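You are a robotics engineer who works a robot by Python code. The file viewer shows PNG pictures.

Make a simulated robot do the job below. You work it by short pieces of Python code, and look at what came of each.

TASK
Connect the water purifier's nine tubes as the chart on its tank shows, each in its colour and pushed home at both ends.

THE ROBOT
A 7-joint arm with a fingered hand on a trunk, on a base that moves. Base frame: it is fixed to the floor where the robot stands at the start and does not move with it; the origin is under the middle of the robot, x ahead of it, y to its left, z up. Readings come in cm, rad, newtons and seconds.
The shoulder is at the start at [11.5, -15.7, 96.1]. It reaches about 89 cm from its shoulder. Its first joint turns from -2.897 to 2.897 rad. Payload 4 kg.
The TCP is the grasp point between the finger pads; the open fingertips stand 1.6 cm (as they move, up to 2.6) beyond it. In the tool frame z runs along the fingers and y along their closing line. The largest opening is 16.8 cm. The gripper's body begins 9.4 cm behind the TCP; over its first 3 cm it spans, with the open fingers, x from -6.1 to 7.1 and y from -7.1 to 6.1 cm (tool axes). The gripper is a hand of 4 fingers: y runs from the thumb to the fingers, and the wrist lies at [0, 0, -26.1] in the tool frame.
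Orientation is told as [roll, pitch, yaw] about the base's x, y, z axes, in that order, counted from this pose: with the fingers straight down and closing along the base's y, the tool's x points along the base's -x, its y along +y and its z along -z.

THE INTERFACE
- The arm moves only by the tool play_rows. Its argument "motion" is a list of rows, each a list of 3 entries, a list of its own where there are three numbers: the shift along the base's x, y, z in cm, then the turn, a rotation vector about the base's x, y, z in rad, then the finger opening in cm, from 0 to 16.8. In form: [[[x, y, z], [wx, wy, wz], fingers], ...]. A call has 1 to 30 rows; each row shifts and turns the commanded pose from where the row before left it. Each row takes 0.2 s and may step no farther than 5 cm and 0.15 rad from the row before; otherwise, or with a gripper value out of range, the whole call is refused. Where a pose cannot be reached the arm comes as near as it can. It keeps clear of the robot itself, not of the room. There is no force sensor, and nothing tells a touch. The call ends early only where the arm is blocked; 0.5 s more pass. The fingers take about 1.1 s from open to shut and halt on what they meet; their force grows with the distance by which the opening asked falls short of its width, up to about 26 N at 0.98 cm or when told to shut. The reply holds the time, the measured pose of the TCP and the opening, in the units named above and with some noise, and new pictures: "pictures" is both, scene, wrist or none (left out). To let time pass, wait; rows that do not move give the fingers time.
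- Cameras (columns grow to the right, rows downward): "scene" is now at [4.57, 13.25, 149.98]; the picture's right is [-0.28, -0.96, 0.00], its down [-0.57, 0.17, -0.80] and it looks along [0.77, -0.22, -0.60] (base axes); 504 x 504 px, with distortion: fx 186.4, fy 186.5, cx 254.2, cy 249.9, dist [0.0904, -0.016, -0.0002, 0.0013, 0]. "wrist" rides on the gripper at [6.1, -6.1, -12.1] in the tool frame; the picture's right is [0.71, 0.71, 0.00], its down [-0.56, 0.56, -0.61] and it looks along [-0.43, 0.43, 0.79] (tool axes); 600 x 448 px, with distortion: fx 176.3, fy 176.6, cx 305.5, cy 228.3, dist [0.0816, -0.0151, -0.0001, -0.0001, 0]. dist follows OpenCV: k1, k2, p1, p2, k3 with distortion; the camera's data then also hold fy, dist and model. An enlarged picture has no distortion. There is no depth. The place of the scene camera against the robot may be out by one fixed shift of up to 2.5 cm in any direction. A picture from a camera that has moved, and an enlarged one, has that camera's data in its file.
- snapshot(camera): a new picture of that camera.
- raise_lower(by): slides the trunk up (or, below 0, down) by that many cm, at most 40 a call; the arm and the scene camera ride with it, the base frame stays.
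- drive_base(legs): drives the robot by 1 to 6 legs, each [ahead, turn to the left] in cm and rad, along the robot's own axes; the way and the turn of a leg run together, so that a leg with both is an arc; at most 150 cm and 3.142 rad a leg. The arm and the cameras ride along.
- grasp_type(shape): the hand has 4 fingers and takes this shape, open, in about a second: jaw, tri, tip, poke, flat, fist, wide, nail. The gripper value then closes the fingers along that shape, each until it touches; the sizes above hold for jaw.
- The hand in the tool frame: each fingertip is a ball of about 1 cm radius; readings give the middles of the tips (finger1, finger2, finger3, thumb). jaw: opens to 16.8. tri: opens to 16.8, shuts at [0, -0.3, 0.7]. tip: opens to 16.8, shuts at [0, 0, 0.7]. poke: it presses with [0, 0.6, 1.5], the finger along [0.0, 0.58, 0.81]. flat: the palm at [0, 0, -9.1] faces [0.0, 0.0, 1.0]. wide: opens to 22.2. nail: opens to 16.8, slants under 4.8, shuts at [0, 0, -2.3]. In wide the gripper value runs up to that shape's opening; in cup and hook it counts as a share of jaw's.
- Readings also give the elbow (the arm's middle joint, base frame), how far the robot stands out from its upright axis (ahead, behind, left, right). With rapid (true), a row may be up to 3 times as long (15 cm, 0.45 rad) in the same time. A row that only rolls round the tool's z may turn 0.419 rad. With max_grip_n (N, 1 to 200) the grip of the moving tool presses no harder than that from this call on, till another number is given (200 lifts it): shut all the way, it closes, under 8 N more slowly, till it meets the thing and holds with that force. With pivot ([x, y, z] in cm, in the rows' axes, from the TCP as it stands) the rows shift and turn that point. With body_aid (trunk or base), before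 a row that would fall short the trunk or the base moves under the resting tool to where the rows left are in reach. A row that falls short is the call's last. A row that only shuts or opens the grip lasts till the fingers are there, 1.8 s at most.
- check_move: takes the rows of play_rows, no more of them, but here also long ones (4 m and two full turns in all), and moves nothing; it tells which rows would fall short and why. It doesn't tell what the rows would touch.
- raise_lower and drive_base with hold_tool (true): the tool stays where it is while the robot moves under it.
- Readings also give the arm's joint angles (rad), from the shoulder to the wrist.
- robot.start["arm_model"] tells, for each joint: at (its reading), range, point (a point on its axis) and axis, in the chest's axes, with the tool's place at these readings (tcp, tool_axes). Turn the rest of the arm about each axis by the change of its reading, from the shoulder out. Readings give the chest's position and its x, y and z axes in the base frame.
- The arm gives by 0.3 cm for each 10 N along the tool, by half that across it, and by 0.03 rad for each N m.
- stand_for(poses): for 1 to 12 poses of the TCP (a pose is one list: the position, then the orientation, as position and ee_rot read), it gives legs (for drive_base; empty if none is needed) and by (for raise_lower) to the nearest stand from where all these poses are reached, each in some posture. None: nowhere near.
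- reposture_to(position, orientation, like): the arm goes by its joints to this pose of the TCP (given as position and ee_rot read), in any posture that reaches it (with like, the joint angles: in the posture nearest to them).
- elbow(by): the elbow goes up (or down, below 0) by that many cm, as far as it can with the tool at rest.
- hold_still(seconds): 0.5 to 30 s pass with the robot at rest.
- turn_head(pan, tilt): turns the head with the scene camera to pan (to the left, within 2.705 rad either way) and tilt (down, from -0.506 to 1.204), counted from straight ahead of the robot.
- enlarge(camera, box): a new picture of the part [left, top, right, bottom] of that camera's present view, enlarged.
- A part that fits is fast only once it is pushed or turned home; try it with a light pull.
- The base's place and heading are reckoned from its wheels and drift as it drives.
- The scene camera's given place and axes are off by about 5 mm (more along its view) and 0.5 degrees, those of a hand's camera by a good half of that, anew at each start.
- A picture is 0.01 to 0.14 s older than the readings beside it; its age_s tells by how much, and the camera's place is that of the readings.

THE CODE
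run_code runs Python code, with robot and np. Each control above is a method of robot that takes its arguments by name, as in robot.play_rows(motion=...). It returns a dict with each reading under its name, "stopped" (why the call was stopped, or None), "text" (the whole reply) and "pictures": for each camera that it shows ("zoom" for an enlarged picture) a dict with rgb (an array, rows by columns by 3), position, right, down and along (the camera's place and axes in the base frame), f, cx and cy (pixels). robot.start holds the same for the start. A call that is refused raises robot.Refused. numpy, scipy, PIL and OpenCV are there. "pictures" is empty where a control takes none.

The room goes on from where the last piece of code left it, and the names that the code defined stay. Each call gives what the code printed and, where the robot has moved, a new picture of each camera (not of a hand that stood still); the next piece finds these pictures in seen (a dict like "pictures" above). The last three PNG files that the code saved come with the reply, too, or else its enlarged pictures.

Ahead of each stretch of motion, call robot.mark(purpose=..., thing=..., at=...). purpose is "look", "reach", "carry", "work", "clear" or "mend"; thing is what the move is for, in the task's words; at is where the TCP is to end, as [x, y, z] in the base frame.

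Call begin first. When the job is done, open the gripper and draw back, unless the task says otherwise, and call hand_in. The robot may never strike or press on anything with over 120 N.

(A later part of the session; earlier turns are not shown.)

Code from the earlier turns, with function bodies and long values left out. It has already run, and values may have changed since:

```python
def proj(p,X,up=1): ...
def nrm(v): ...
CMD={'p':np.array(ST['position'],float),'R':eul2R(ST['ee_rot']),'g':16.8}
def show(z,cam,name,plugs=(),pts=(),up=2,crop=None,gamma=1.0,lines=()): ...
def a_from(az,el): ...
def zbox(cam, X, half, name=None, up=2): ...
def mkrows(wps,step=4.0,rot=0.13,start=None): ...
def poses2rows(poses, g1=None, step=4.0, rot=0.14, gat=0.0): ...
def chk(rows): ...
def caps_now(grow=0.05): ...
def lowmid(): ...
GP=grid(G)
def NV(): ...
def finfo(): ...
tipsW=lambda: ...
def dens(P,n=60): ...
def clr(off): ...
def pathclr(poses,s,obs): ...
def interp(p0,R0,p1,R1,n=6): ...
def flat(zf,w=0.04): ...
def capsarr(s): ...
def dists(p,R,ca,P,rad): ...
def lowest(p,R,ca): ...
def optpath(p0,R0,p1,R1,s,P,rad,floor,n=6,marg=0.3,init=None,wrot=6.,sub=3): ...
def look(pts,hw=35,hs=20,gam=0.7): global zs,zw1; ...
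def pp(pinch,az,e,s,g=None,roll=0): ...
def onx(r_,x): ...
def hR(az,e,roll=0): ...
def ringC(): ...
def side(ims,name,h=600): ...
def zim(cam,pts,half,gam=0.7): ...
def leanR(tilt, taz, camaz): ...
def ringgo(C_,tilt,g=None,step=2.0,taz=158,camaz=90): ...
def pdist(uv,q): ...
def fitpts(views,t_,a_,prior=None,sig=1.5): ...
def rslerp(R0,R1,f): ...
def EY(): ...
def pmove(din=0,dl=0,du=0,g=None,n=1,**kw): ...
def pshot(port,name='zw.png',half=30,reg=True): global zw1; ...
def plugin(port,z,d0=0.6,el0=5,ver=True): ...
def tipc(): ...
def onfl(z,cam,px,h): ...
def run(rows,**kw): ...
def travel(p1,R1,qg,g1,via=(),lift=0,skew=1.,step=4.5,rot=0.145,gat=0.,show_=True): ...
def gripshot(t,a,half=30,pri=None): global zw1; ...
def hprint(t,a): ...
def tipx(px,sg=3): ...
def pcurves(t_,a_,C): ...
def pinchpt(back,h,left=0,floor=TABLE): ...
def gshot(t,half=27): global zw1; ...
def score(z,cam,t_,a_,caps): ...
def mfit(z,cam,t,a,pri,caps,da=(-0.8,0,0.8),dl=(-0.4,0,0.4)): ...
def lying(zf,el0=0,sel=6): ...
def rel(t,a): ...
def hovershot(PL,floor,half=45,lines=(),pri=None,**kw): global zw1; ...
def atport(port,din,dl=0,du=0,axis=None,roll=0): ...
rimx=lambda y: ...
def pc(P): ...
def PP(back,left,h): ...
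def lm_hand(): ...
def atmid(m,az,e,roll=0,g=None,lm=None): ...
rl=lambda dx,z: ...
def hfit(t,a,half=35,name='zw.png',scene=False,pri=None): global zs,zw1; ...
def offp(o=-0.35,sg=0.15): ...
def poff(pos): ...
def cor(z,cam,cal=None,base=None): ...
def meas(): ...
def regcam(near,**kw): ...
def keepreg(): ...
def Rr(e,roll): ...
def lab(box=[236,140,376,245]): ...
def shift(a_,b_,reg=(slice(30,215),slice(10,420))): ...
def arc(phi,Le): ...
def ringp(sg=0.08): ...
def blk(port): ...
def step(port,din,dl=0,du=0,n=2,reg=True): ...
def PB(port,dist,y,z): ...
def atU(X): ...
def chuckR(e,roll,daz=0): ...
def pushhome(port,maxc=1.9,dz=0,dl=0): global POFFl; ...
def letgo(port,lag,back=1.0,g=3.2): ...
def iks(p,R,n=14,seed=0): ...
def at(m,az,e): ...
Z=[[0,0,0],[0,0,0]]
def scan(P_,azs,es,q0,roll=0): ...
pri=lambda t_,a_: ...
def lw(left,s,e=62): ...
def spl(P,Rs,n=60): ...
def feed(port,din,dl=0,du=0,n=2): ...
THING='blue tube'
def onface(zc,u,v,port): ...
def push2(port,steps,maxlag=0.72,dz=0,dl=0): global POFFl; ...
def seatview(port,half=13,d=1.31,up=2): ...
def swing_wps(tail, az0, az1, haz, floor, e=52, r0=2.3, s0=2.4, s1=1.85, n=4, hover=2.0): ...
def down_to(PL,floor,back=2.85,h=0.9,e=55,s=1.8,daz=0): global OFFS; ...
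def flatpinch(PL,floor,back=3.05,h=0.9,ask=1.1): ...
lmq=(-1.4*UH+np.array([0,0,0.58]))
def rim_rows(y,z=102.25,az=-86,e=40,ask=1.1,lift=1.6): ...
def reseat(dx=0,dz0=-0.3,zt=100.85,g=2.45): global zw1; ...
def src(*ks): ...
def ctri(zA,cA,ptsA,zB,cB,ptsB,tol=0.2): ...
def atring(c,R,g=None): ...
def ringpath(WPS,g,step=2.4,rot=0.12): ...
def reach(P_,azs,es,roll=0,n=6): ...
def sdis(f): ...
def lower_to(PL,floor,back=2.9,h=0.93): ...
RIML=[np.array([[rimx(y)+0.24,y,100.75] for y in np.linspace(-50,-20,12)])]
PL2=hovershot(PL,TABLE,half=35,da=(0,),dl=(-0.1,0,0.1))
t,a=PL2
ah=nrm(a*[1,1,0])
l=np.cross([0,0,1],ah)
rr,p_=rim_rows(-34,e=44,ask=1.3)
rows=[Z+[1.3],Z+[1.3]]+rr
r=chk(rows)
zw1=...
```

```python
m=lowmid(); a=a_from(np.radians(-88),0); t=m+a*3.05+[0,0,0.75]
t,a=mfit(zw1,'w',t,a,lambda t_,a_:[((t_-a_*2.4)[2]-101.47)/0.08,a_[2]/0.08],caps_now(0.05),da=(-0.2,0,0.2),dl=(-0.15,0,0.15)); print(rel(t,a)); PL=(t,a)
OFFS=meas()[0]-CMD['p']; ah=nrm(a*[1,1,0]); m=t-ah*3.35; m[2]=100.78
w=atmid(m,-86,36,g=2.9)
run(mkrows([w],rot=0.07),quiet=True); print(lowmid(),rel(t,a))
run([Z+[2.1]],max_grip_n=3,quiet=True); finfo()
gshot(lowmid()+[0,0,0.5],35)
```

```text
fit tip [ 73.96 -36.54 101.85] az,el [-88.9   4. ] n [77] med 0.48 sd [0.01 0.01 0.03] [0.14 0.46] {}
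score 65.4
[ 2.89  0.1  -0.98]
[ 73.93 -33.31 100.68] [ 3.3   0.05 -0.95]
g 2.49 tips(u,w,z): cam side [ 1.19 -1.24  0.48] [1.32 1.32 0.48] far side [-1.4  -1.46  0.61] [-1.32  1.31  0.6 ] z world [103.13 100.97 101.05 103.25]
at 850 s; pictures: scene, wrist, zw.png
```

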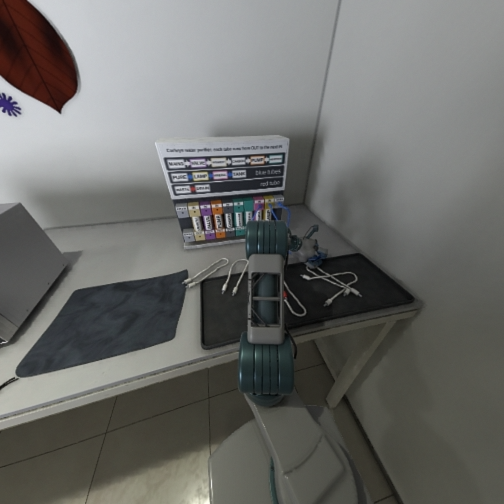

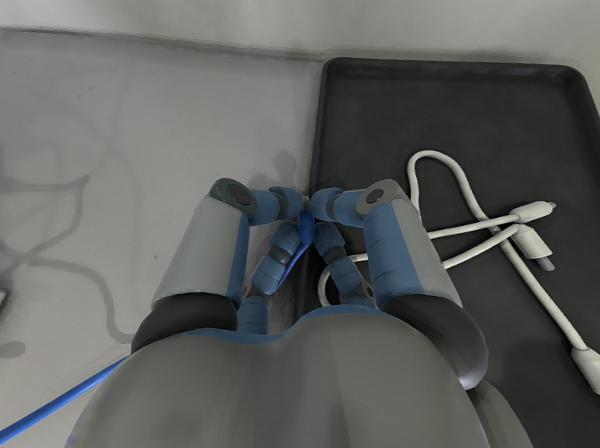

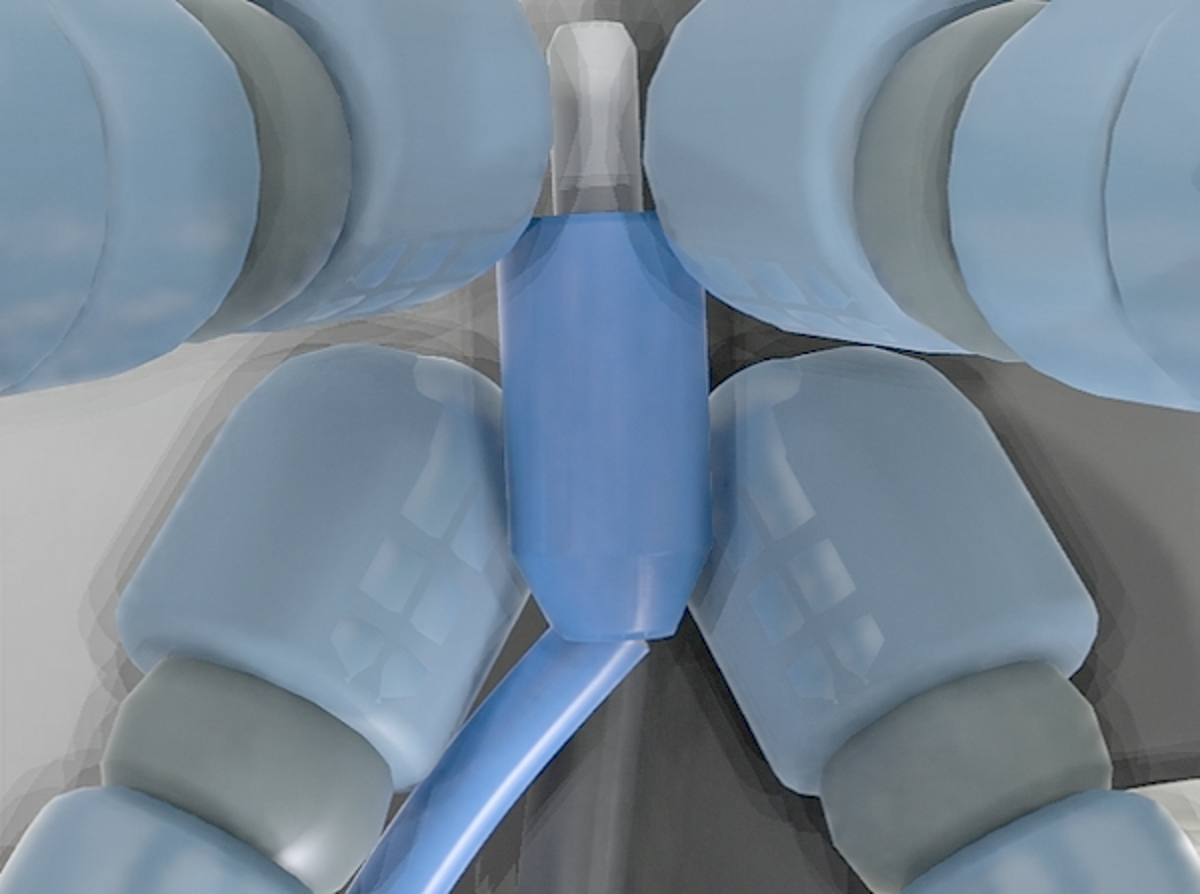

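```python
t,a=PL
t,a=mfit(zw1,'w',t,a,lambda t_,a_:[a_[2]/0.15],caps_now(0.05),da=(-0.3,0,0.3),dl=(-0.1,0,0.1)); print(rel(t,a)); hprint(t,a)
def tipsrel(t,a):
    l=nrm(np.cross([0,0,1],a)); u=np.cross(a,l); d=tipsW()-t; o=np.c_[-d@a,d@l,d@u]; print('tips back,left,up',o.round(2).tolist(),'dist',np.hypot(o[:,1],o[:,2]).round(2))
tipsrel(t,a); show(zw1,'w','zw.png',[(t,a)],gamma=0.5)
```

```text
fit tip [ 74.25 -36.12 102.6 ] az,el [-83.   17.5] n [32] med 0.3 sd [0.01 0.01 0.03] [0.16 0.5 ] {}
score 27.3
[ 3.04 -0.02 -0.7 ]
back 3.04 left -0.02 up -0.70 tip uwz [1.51 0.07 1.82] theta 54.0 lat 2.4
tips back,left,up [[1.1, -1.27, 0.9], [3.13, -1.4, -0.72], [2.95, 1.36, -0.69], [0.89, 1.3, 0.97]] dist [1.56 1.58 1.52 1.62]
at 850 s; pictures: zw.png
```

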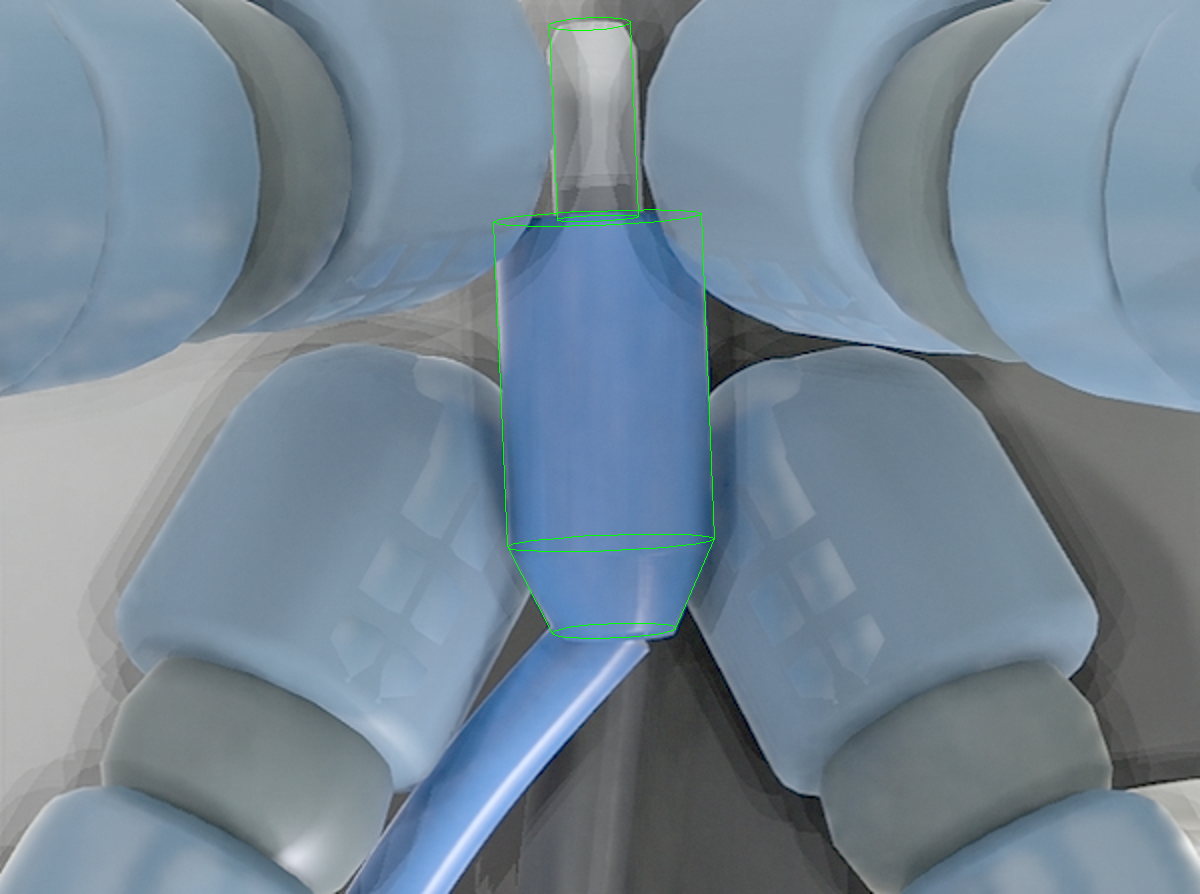

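```python
run([Z+[1.5]],max_grip_n=6,quiet=True); finfo(); im1=gshot(lowmid()+[0,0,0.7],35)
run([Z+[0.7]],max_grip_n=14,quiet=True); finfo(); im2=gshot(lowmid()+[0,0,0.7],35); im1.save('a.png')
```

```text
g 2.38 tips(u,w,z): cam side [ 1.   -0.95  0.34] [1.18 1.18 0.49] far side [-1.29 -1.44  0.56] [-1.33  1.32  0.47] z world [103.06 101.09 101.12 103.13]
g 2.11 tips(u,w,z): cam side [ 0.54 -0.62  0.15] [0.73 0.73 0.25] far side [-1.18 -1.21  0.52] [-1.22  1.17  0.51] z world [102.81 101.2  101.19 102.91]
at 851 s; pictures: scene, wrist, zw.png, a.png
```

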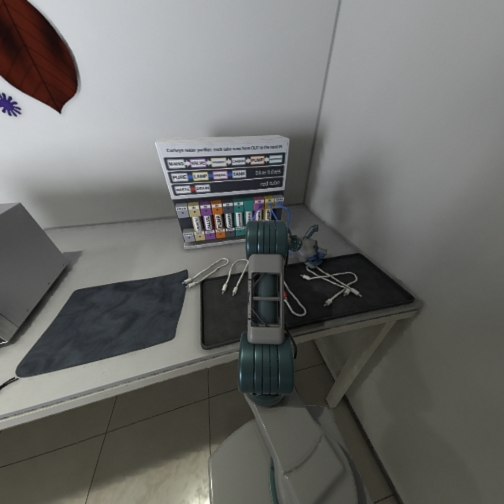

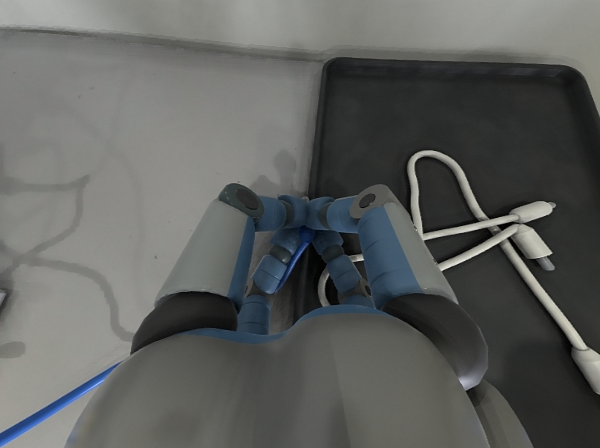

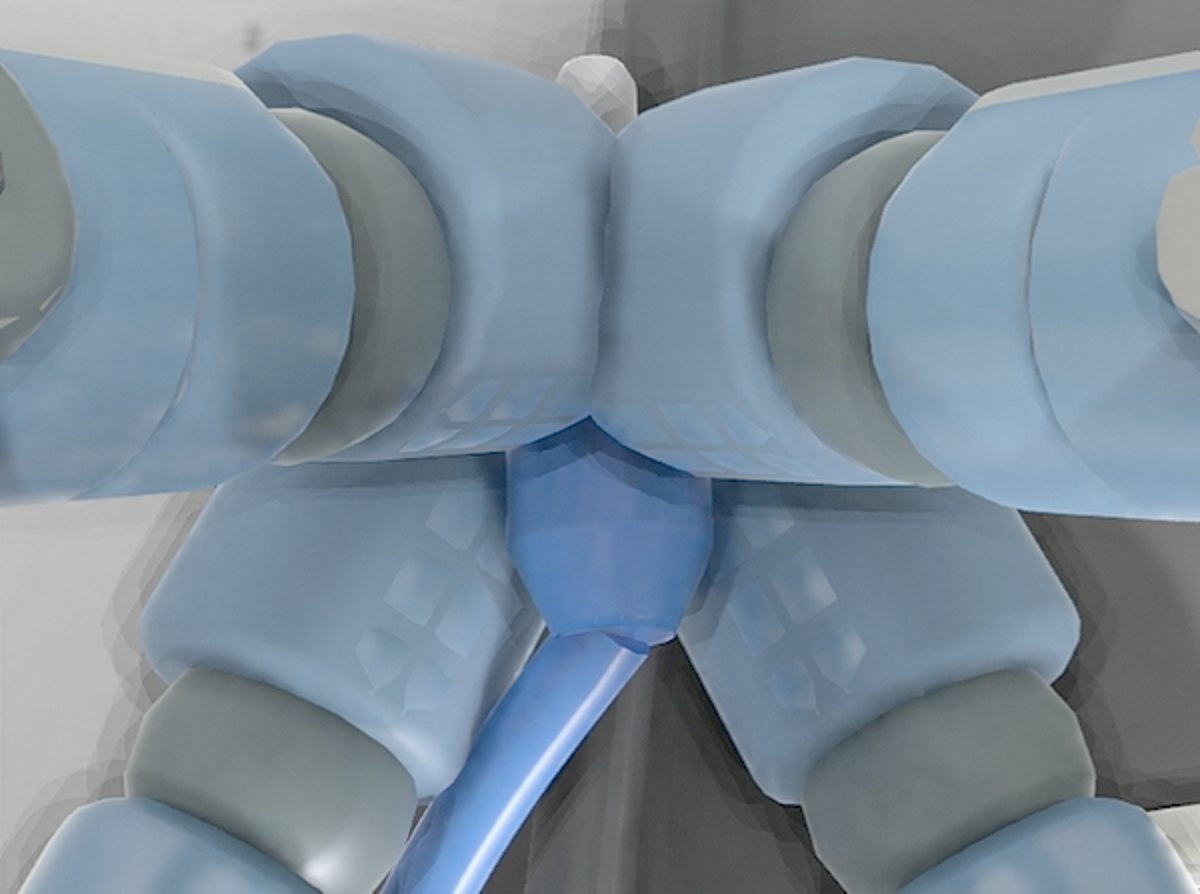

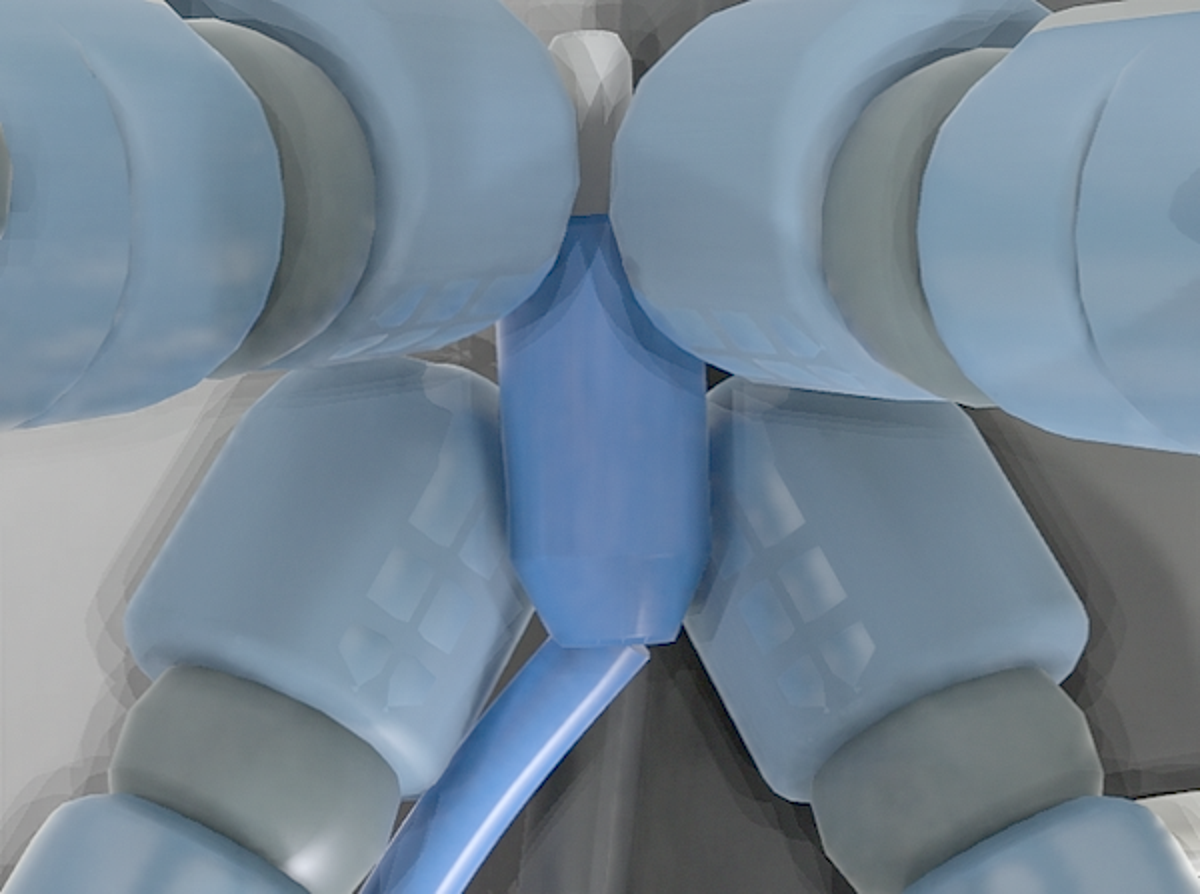

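```python
pts=[('tip',(595,55)),('end',(615,615)),('end',(552,636)),('end',(676,632)),('side',(508,470)),('side',(509,540)),('side',(711,490)),('side',(712,545)),('cone',(530,595)),('cone',(694,595))]
t,a=fitpts([(zw1,'w',pts)],t,a_from(np.radians(-84),0.05),prior=offp(-0.65,0.08)); HAND=hprint(t,a); tipsrel(t,a); show(zw1,'w','zw.png',[(t,a)],gamma=0.5)
OFFS=np.array([-0.15,0.3,0.45])
def carry_rows(port,mids,g,din=-2.5,axis=None,roll=0,du=0.1,step=3.5):
    w=atport(port,din,0,du,axis,roll); P=[CMD['p'].copy()]; Rs=[CMD['R']]
    for p_,az,e in mids: P.append(np.array(p_,float)); Rs.append(hR(az,e))
    P.append(w[0]); Rs.append(w[1]); rows=poses2rows(spl(P,Rs),None,step=step,rot=0.14)
    for r_ in rows: r_[2]=g
    r=chk(rows); return rows,'every row' in r['text'],w
rows,ok,w=carry_rows('B6',[(CMD['p']+[0.3,0.8,3],-84,36),([77,-26,109.5],-55,36),([81,-13,110],-20,36),([87,-7.3,108],-4,36)],0.7)
print(w[0])
```

```text
fit [ 74.28 -36.4  101.74] [-83.8  -0.2] res [-0.7 -2.  -1.2 -0.8 -1.7 -1.6  1.6  2.5  0.6 -1.2  1.1  0.1] sd [0.03 0.02 0.04] [0.53 0.65]
back 2.94 left 0.00 up -0.56 tip uwz [0.99 0.07 2.55] theta 36.2 lat 1.6
tips back,left,up [[2.22, -0.62, 1.06], [2.96, -1.19, -0.56], [2.92, 1.2, -0.56], [1.99, 0.71, 1.16]] dist [1.23 1.31 1.32 1.36]
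14 rows: every row is in reach
[ 94.18  -8.41 106.52]
at 851 s; pictures: scene, wrist, zw.png
```

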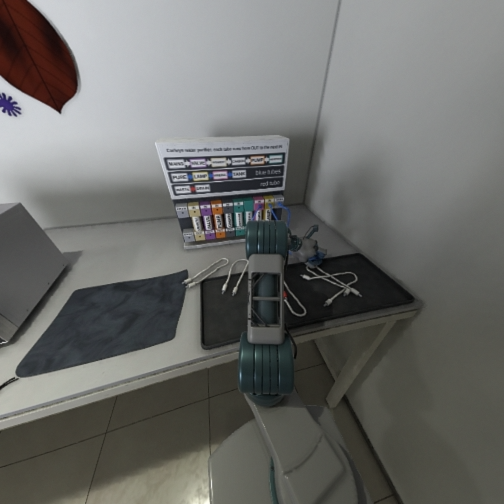

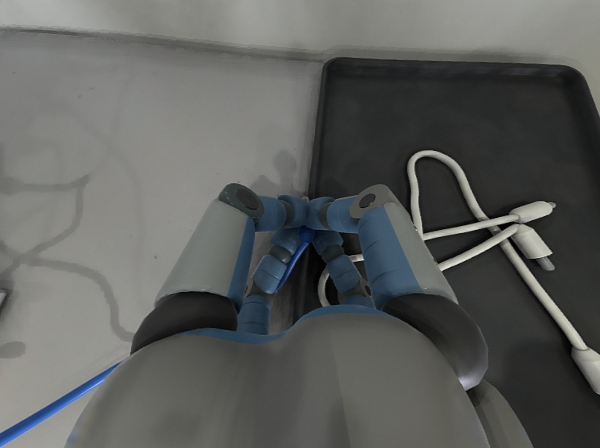

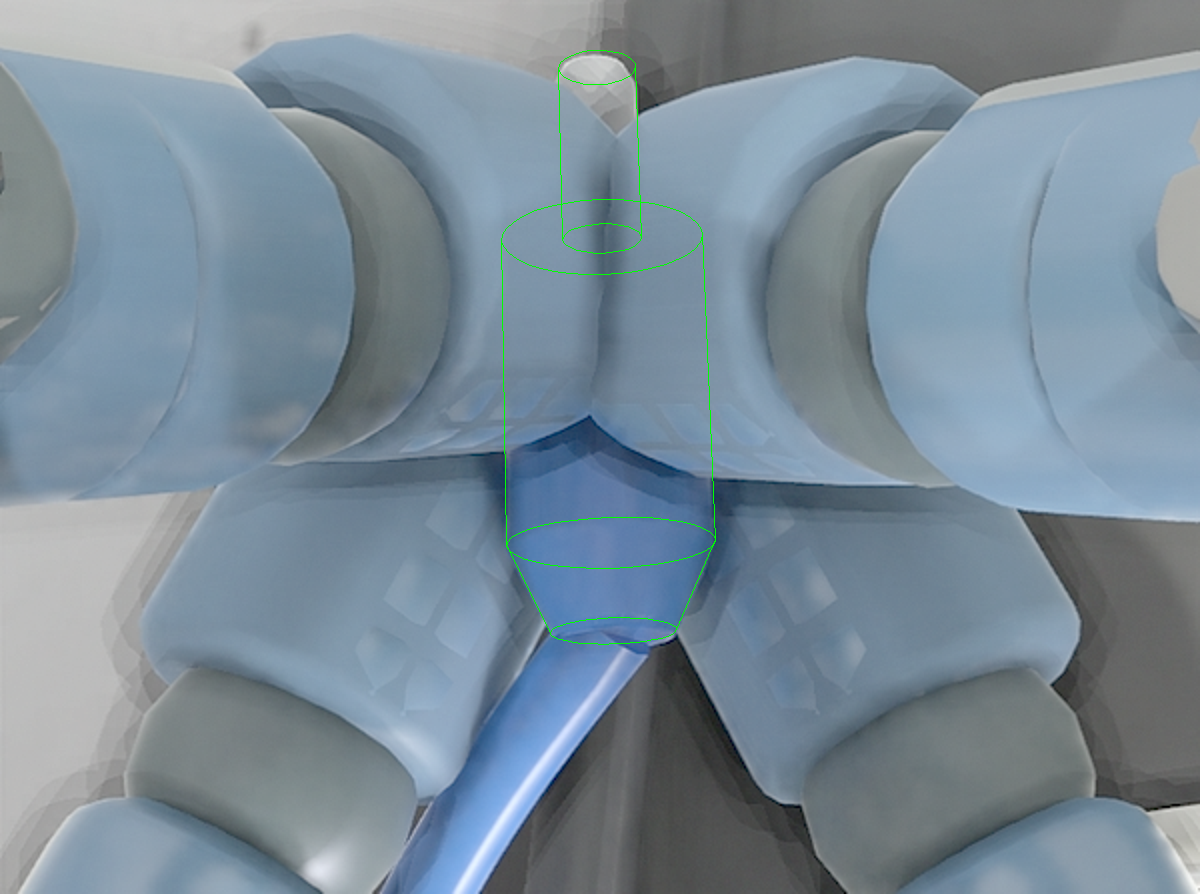

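```python
rows,ok,w=carry_rows('B6',[(CMD['p']+[0.3,0.8,3],-84,36),([77,-26,109.5],-55,36),([81,-13,110],-20,36),([87,-7.8,108],-4,36)],0.7,din=-4)
if ok:
    robot.mark(purpose='carry',thing=THING,at=w[0].tolist()); run(rows,max_grip_n=14); finfo(); pshot('B6',half=45)
    zs=zbox('scene',[GP['B6'],GP['T8'],[80,-15,100]],18); show(zs,'s','zs.png',gamma=0.7)
```

```text
13 rows: every row is in reach
t 854.5 stop None cmd [ 92.68  -8.36 106.52] read-cmd [-0.21  0.59  0.52] g 2.06 q [-0.12  0.41  0.27  1.88 -0.18  0.07  2.22]
   err [-0.18  0.44  0.64] [0.01 0.   0.02]
g 2.06 tips(u,w,z): cam side [ 0.54 -0.62  0.15] [0.73 0.73 0.25] far side [-1.18 -1.21  0.52] [-1.22  1.17  0.51] z world [107.52 105.92 105.86 107.59]
reg ['B5', 'B4', 'B3', 'B2', 'B1'] [ 0.11 -0.07 -0.08] sd [0.03 0.02 0.03] rms 0.54
tip-port [-3.93  0.11  0.2 ]
at 854 s; pictures: scene, wrist, zw.png, zs.png
```

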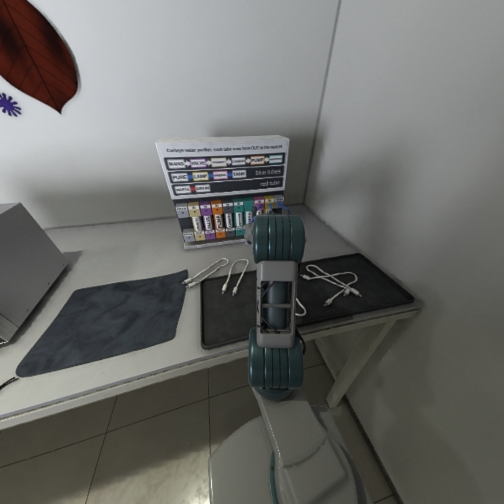

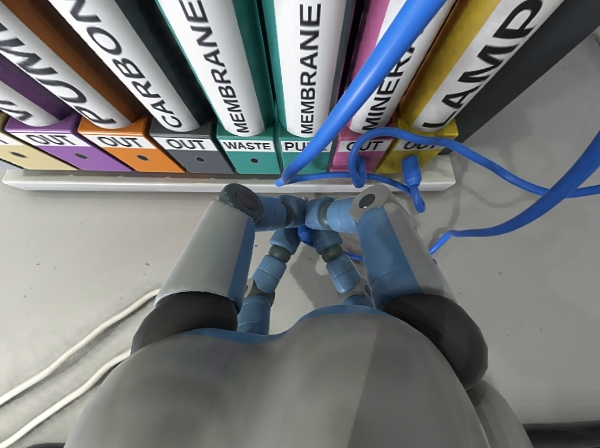

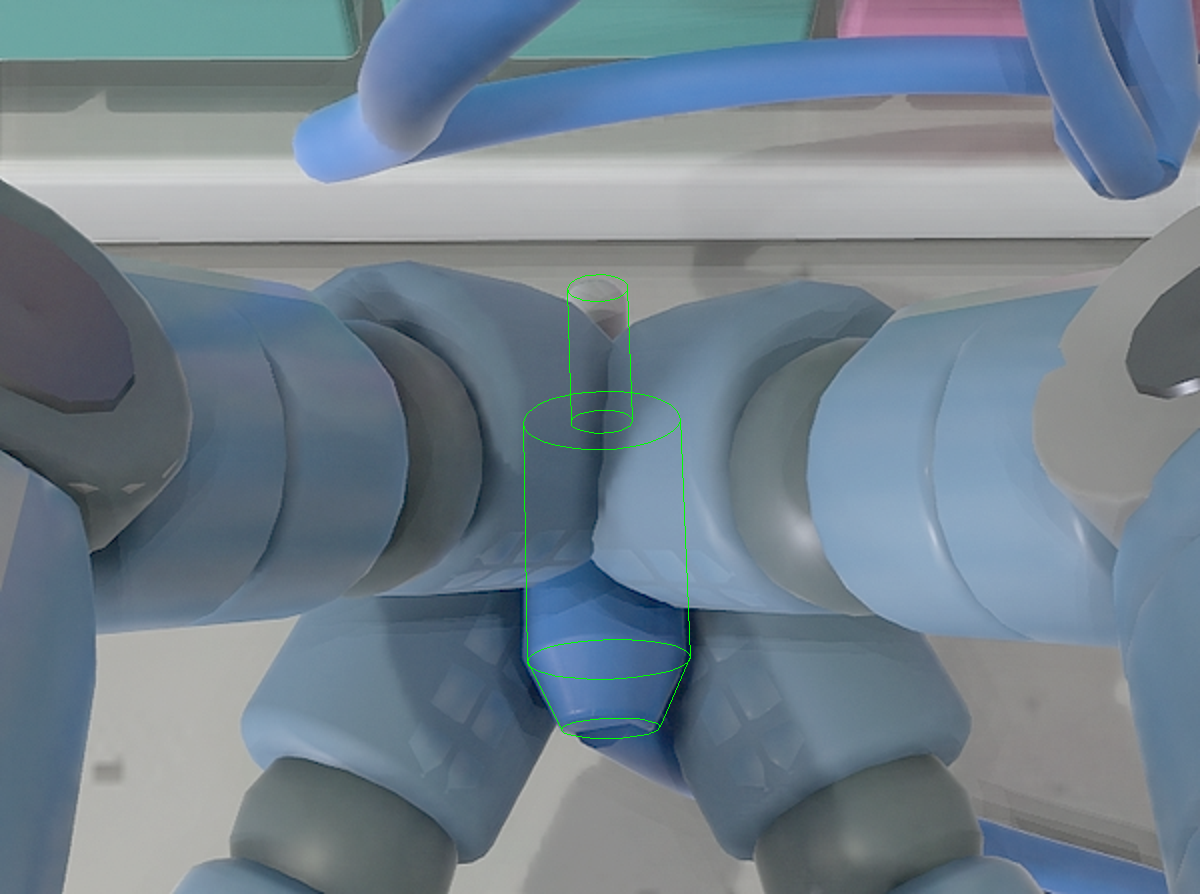

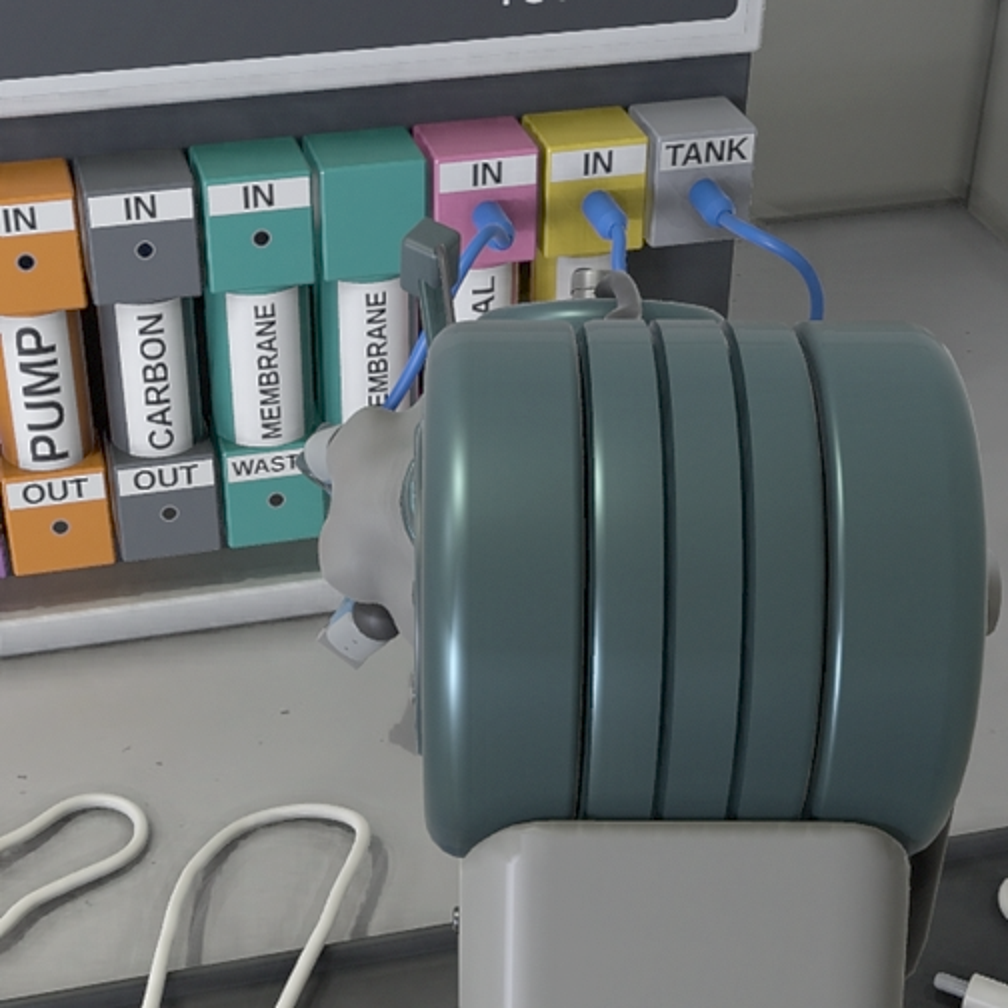

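```python
OFFS=meas()[0]-CMD['p']; dR=meas()[1]@CMD['R'].T
def atp(port,din,dl=0,du=0,axis=None,roll=0):
    p_,R_,_=atport(port,din,dl,du,axis,roll); return p_,dR.T@R_,None
run(mkrows([atp('B6',-2.8,-0.6,0.1),atp('B6',-1.4,-0.6,0.05),atp('B6',-0.5,0,0.03)],step=1.3))
pshot('B6')
```

```text
t 856.0 stop None cmd [ 96.1   -8.55 106.34] read-cmd [-0.42  0.21  0.57] g 2.06 q [-0.12  0.38  0.38  1.74 -0.13  0.09  2.25]
   err [-0.16  0.39  0.34] [ 0.01 -0.    0.01]
reg ['B3', 'B2'] [-0.05 -0.01 -0.01] sd [0.04 0.07 0.06] rms 0.26
tip-port [-0.63 -0.01 -0.19]
at 856 s; pictures: scene, wrist, zw.png
```

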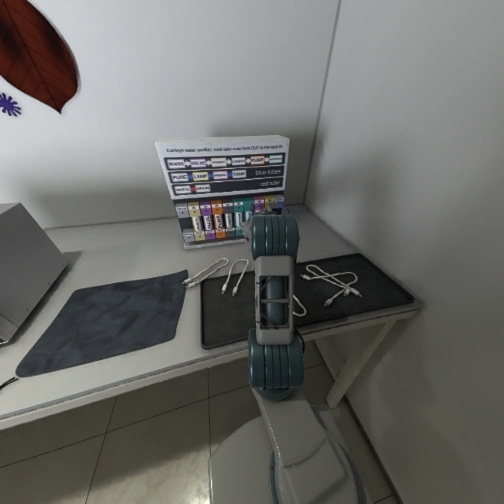

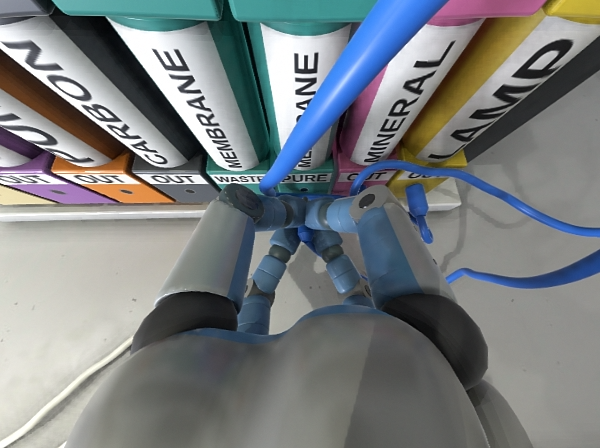

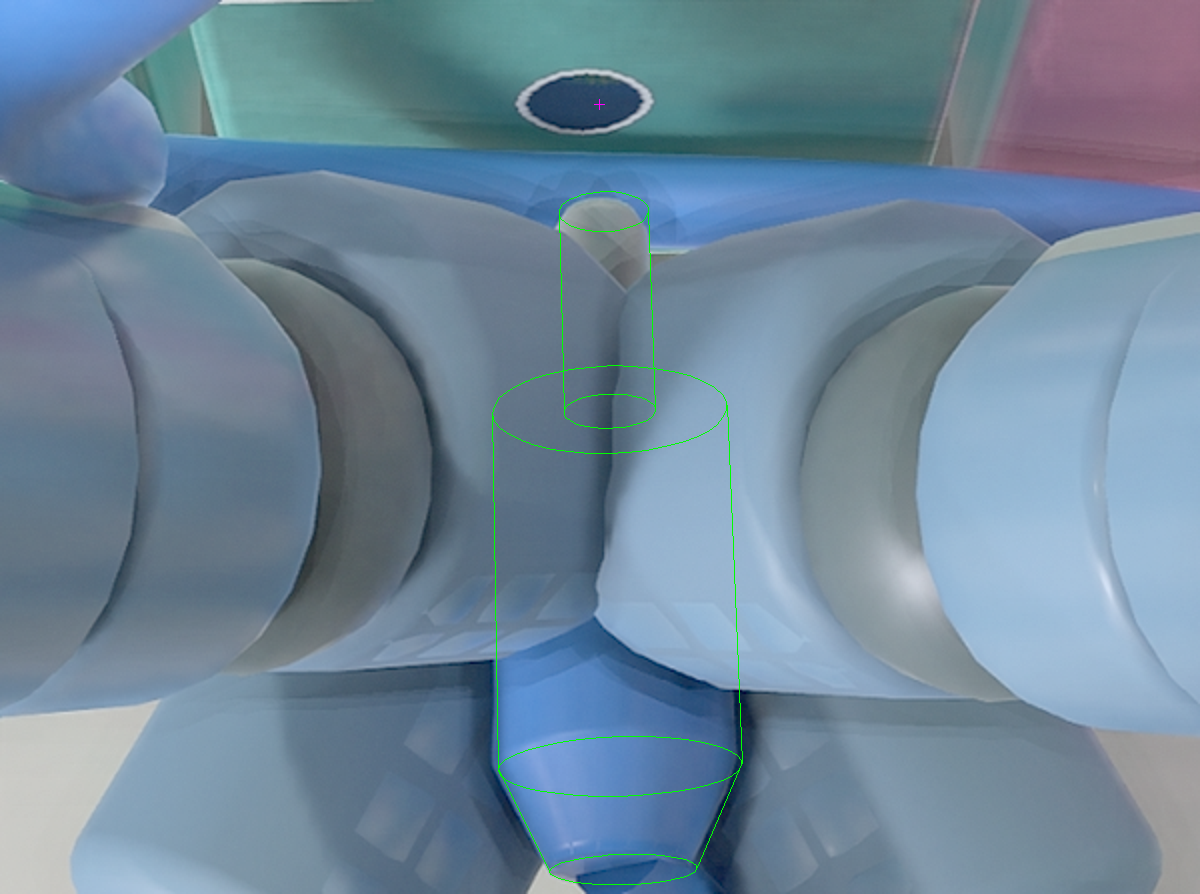

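```python
pmove(0.35,0.1,0.2,n=2,quiet=True)
pshot('B6')
```

```text
reg ['B3', 'B2'] [ 0.04 -0.03 -0.03] sd [0.04 0.07 0.06] rms 0.28
tip-port [-0.22  0.01  0.1 ]
at 857 s; pictures: scene, wrist, zw.png
```

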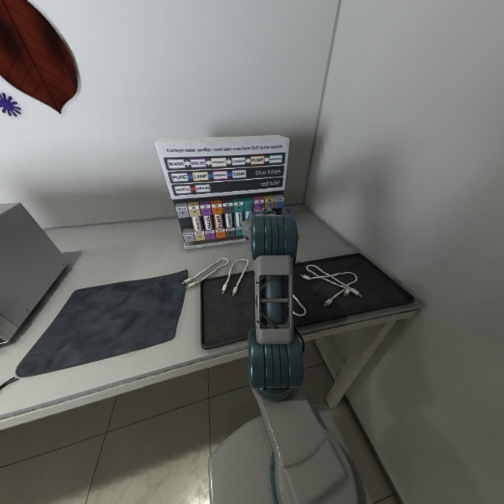

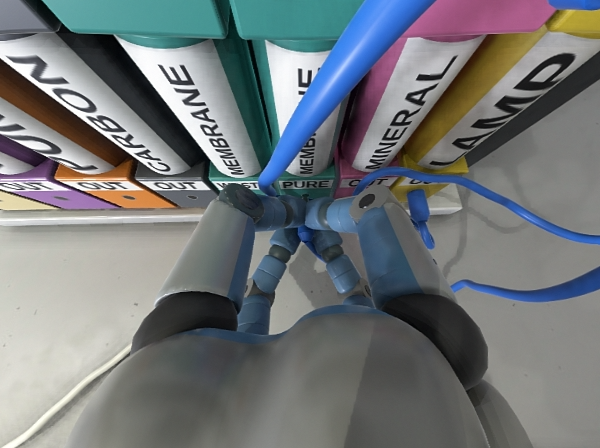

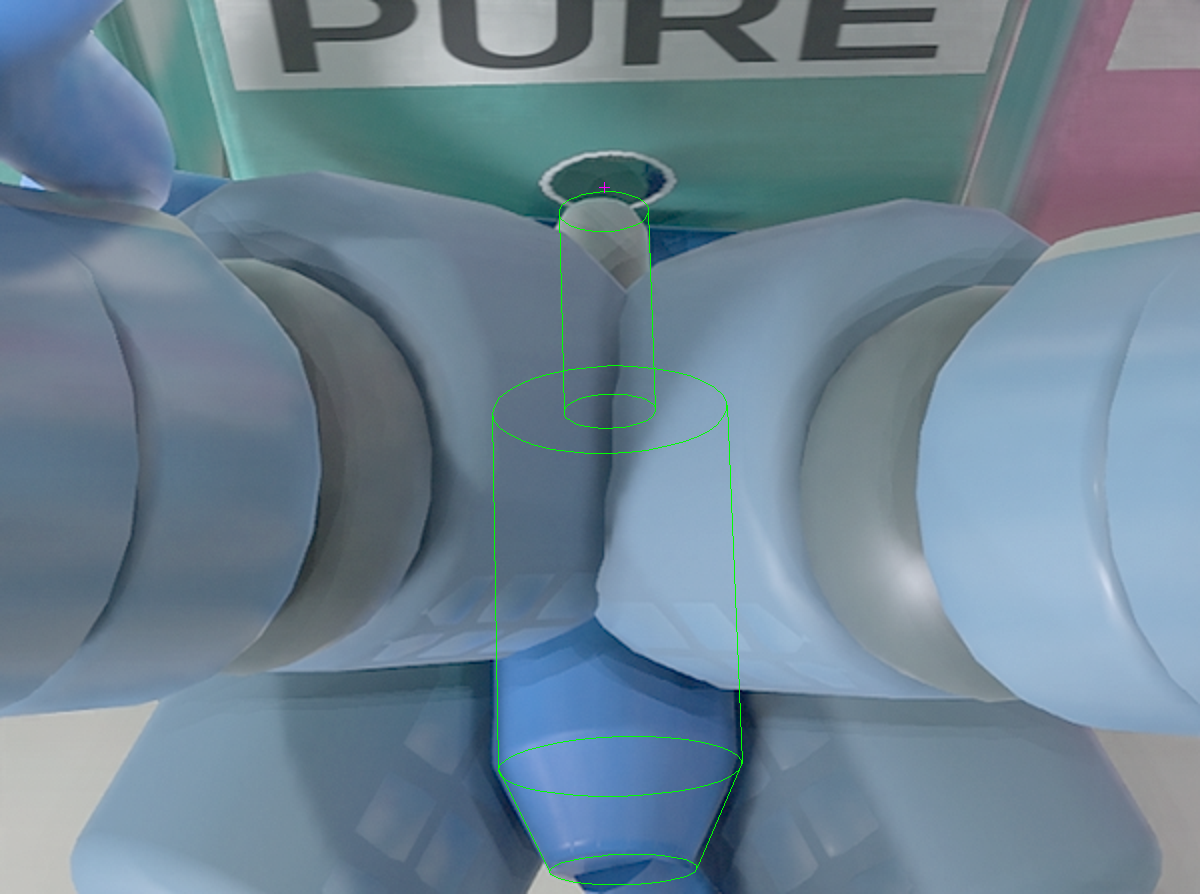

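```python
OFFS=meas()[0]-CMD['p']
robot.mark(purpose='carry',thing=THING,at=atp('B6',-3.4,0.4,0.3)[0].tolist())
run(mkrows([atp('B6',-0.3,-0.3,-1.3),atp('B6',-1.8,-0.3,-1.0),atp('B6',-3.6,0.3,0.4)],step=1.2))
pshot('B6',half=45)
```

```text
t 858.5 stop None cmd [ 93.09  -8.07 106.84] read-cmd [-0.3   0.28  0.37] g 2.06 q [-0.13  0.41  0.27  1.88 -0.14  0.06  2.24]
   err [-0.4   0.45  0.46] [ 0.01 -0.    0.01]
reg ['B5', 'B4', 'B3', 'B2', 'B1'] [ 0.13 -0.13 -0.05] sd [0.03 0.02 0.03] rms 0.54
tip-port [-3.72  0.3   0.4 ]
at 859 s; pictures: scene, wrist, zw.png
```

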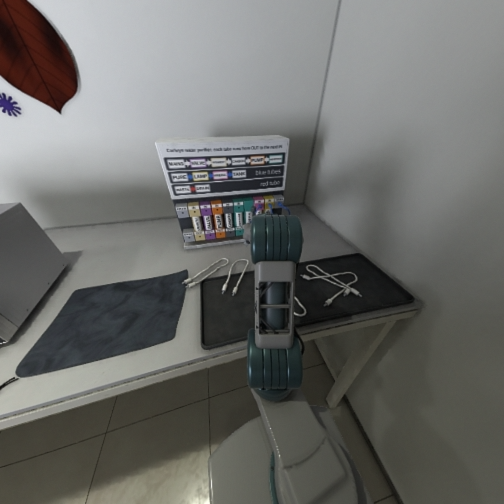

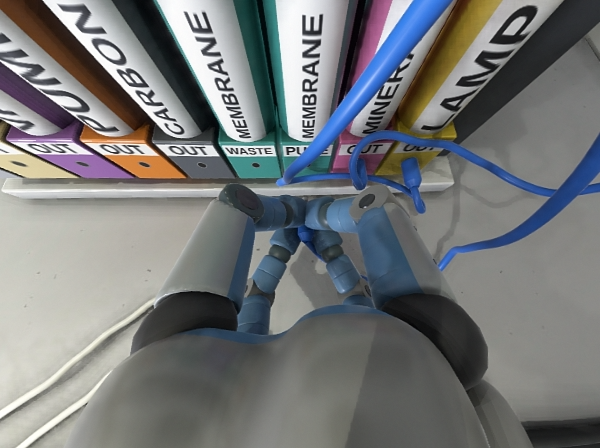

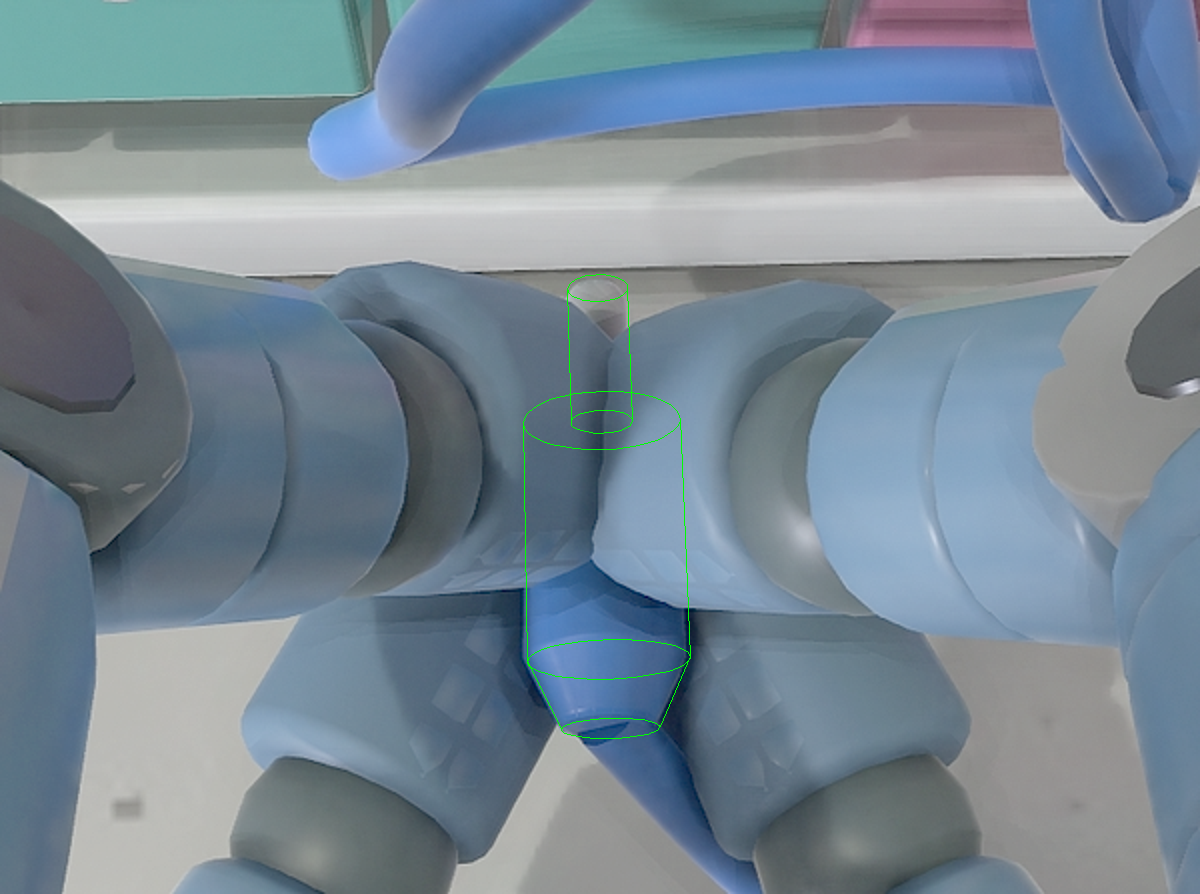

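```python
OFFS=(OFFS+meas()[0]-CMD['p'])/2
robot.mark(purpose='carry',thing=THING,at=atp('B6',-0.5)[0].tolist())
run(mkrows([atp('B6',-2.6,0.7,1.3),atp('B6',-1.1,0.7,1.2),atp('B6',-0.55,0.05,0.05)],step=1.3))
pshot('B6')
```

```text
t 860.2 stop None cmd [ 96.19  -8.44 106.5 ] read-cmd [-0.34  0.35  0.38] g 2.06 q [-0.12  0.38  0.38  1.74 -0.13  0.09  2.25]
   err [-0.29  0.3   0.29] [ 0.01 -0.    0.01]
reg ['B3', 'B2'] [ 0.08 -0.    0.04] sd [0.04 0.07 0.06] rms 0.37
tip-port [-0.54  0.02 -0.01]
at 860 s; pictures: scene, wrist, zw.png
```

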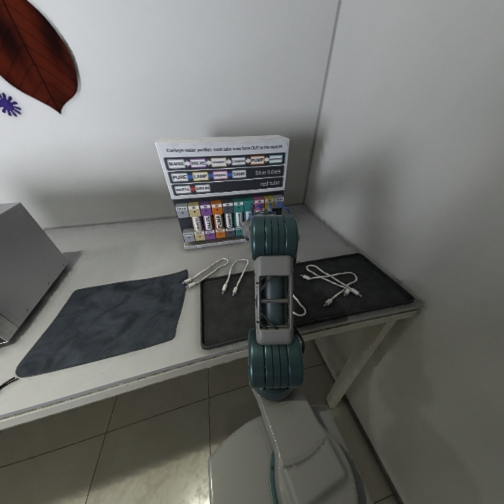

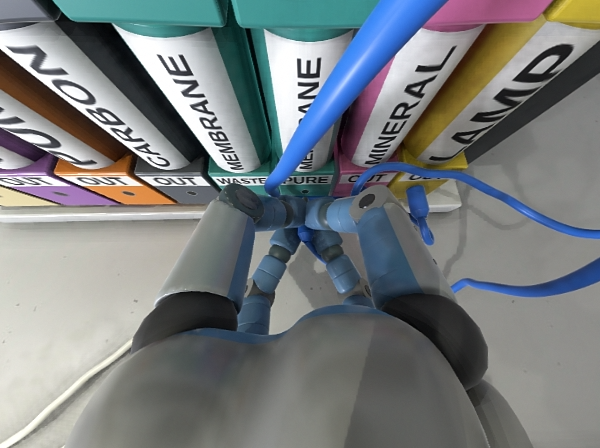

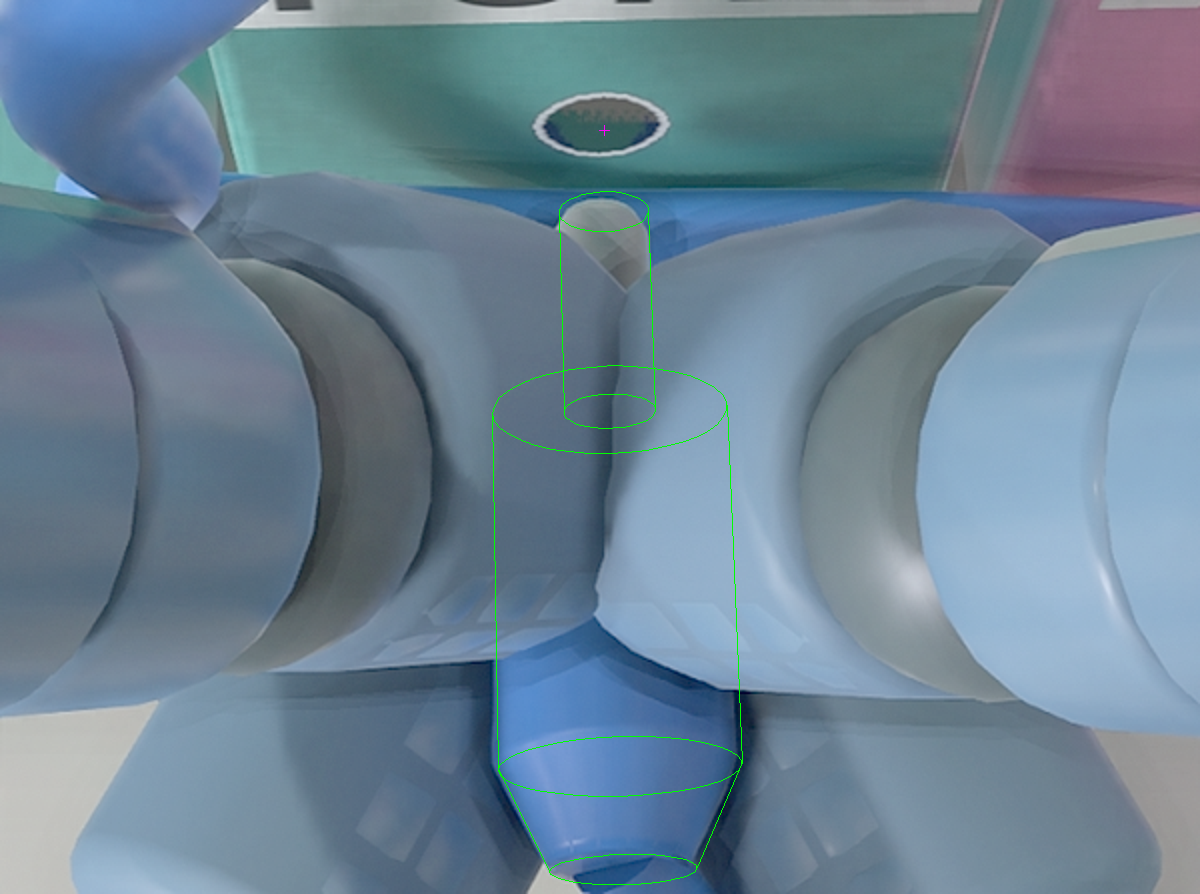

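```python
zc=cor(zw1,'w'); hv=proj(zc,GP['B6'],2); print(hv)
for out in (0.3,0.6,0.9):
    o=[]
    for h_ in (0.6,0.8,1.0,1.2):
        c=GP['B6']-NV()*out-[0,0,h_]; v=nrm(c-zc['position']); n_=nrm(np.cross(v,EY())); 
        o.append((h_,int(min(proj(zc,c+n_*0.3,2)[1],proj(zc,c-n_*0.3,2)[1])-hv[1])))
    print(out,o)
```

```text
[604.54 130.96]
0.3 [(0.6, 39), (0.8, 54), (1.0, 68), (1.2, 82)]
0.6 [(0.6, 82), (0.8, 96), (1.0, 110), (1.2, 124)]
0.9 [(0.6, 126), (0.8, 139), (1.0, 153), (1.2, 166)]
at 860 s; pictures: none, as the robot has not moved
```

```python
p0=meas()[0]; c0=CMD['p'].copy()
robot.mark(purpose='work',thing=THING,at=(CMD['p']+NV()*1.6).tolist())
feed('B6',0.45,0.0,-0.02); pshot('B6','a.png',reg=False)
feed('B6',0.45,0,-0.02); pshot('B6',reg=False)
```

```text
tip [-0.04  0.17 -0.11] lag [-0.15  0.43  0.27] g 2.06
   cmd 0.45 adv 0.50
tip-port [-0.04  0.17 -0.11]
tip [ 0.25 -0.02 -0.06] lag [-0.32  0.26  0.33] g 2.06
   cmd 0.90 adv 0.79
tip-port [ 0.25 -0.02 -0.06]
at 862 s; pictures: scene, wrist, a.png, zw.png
```

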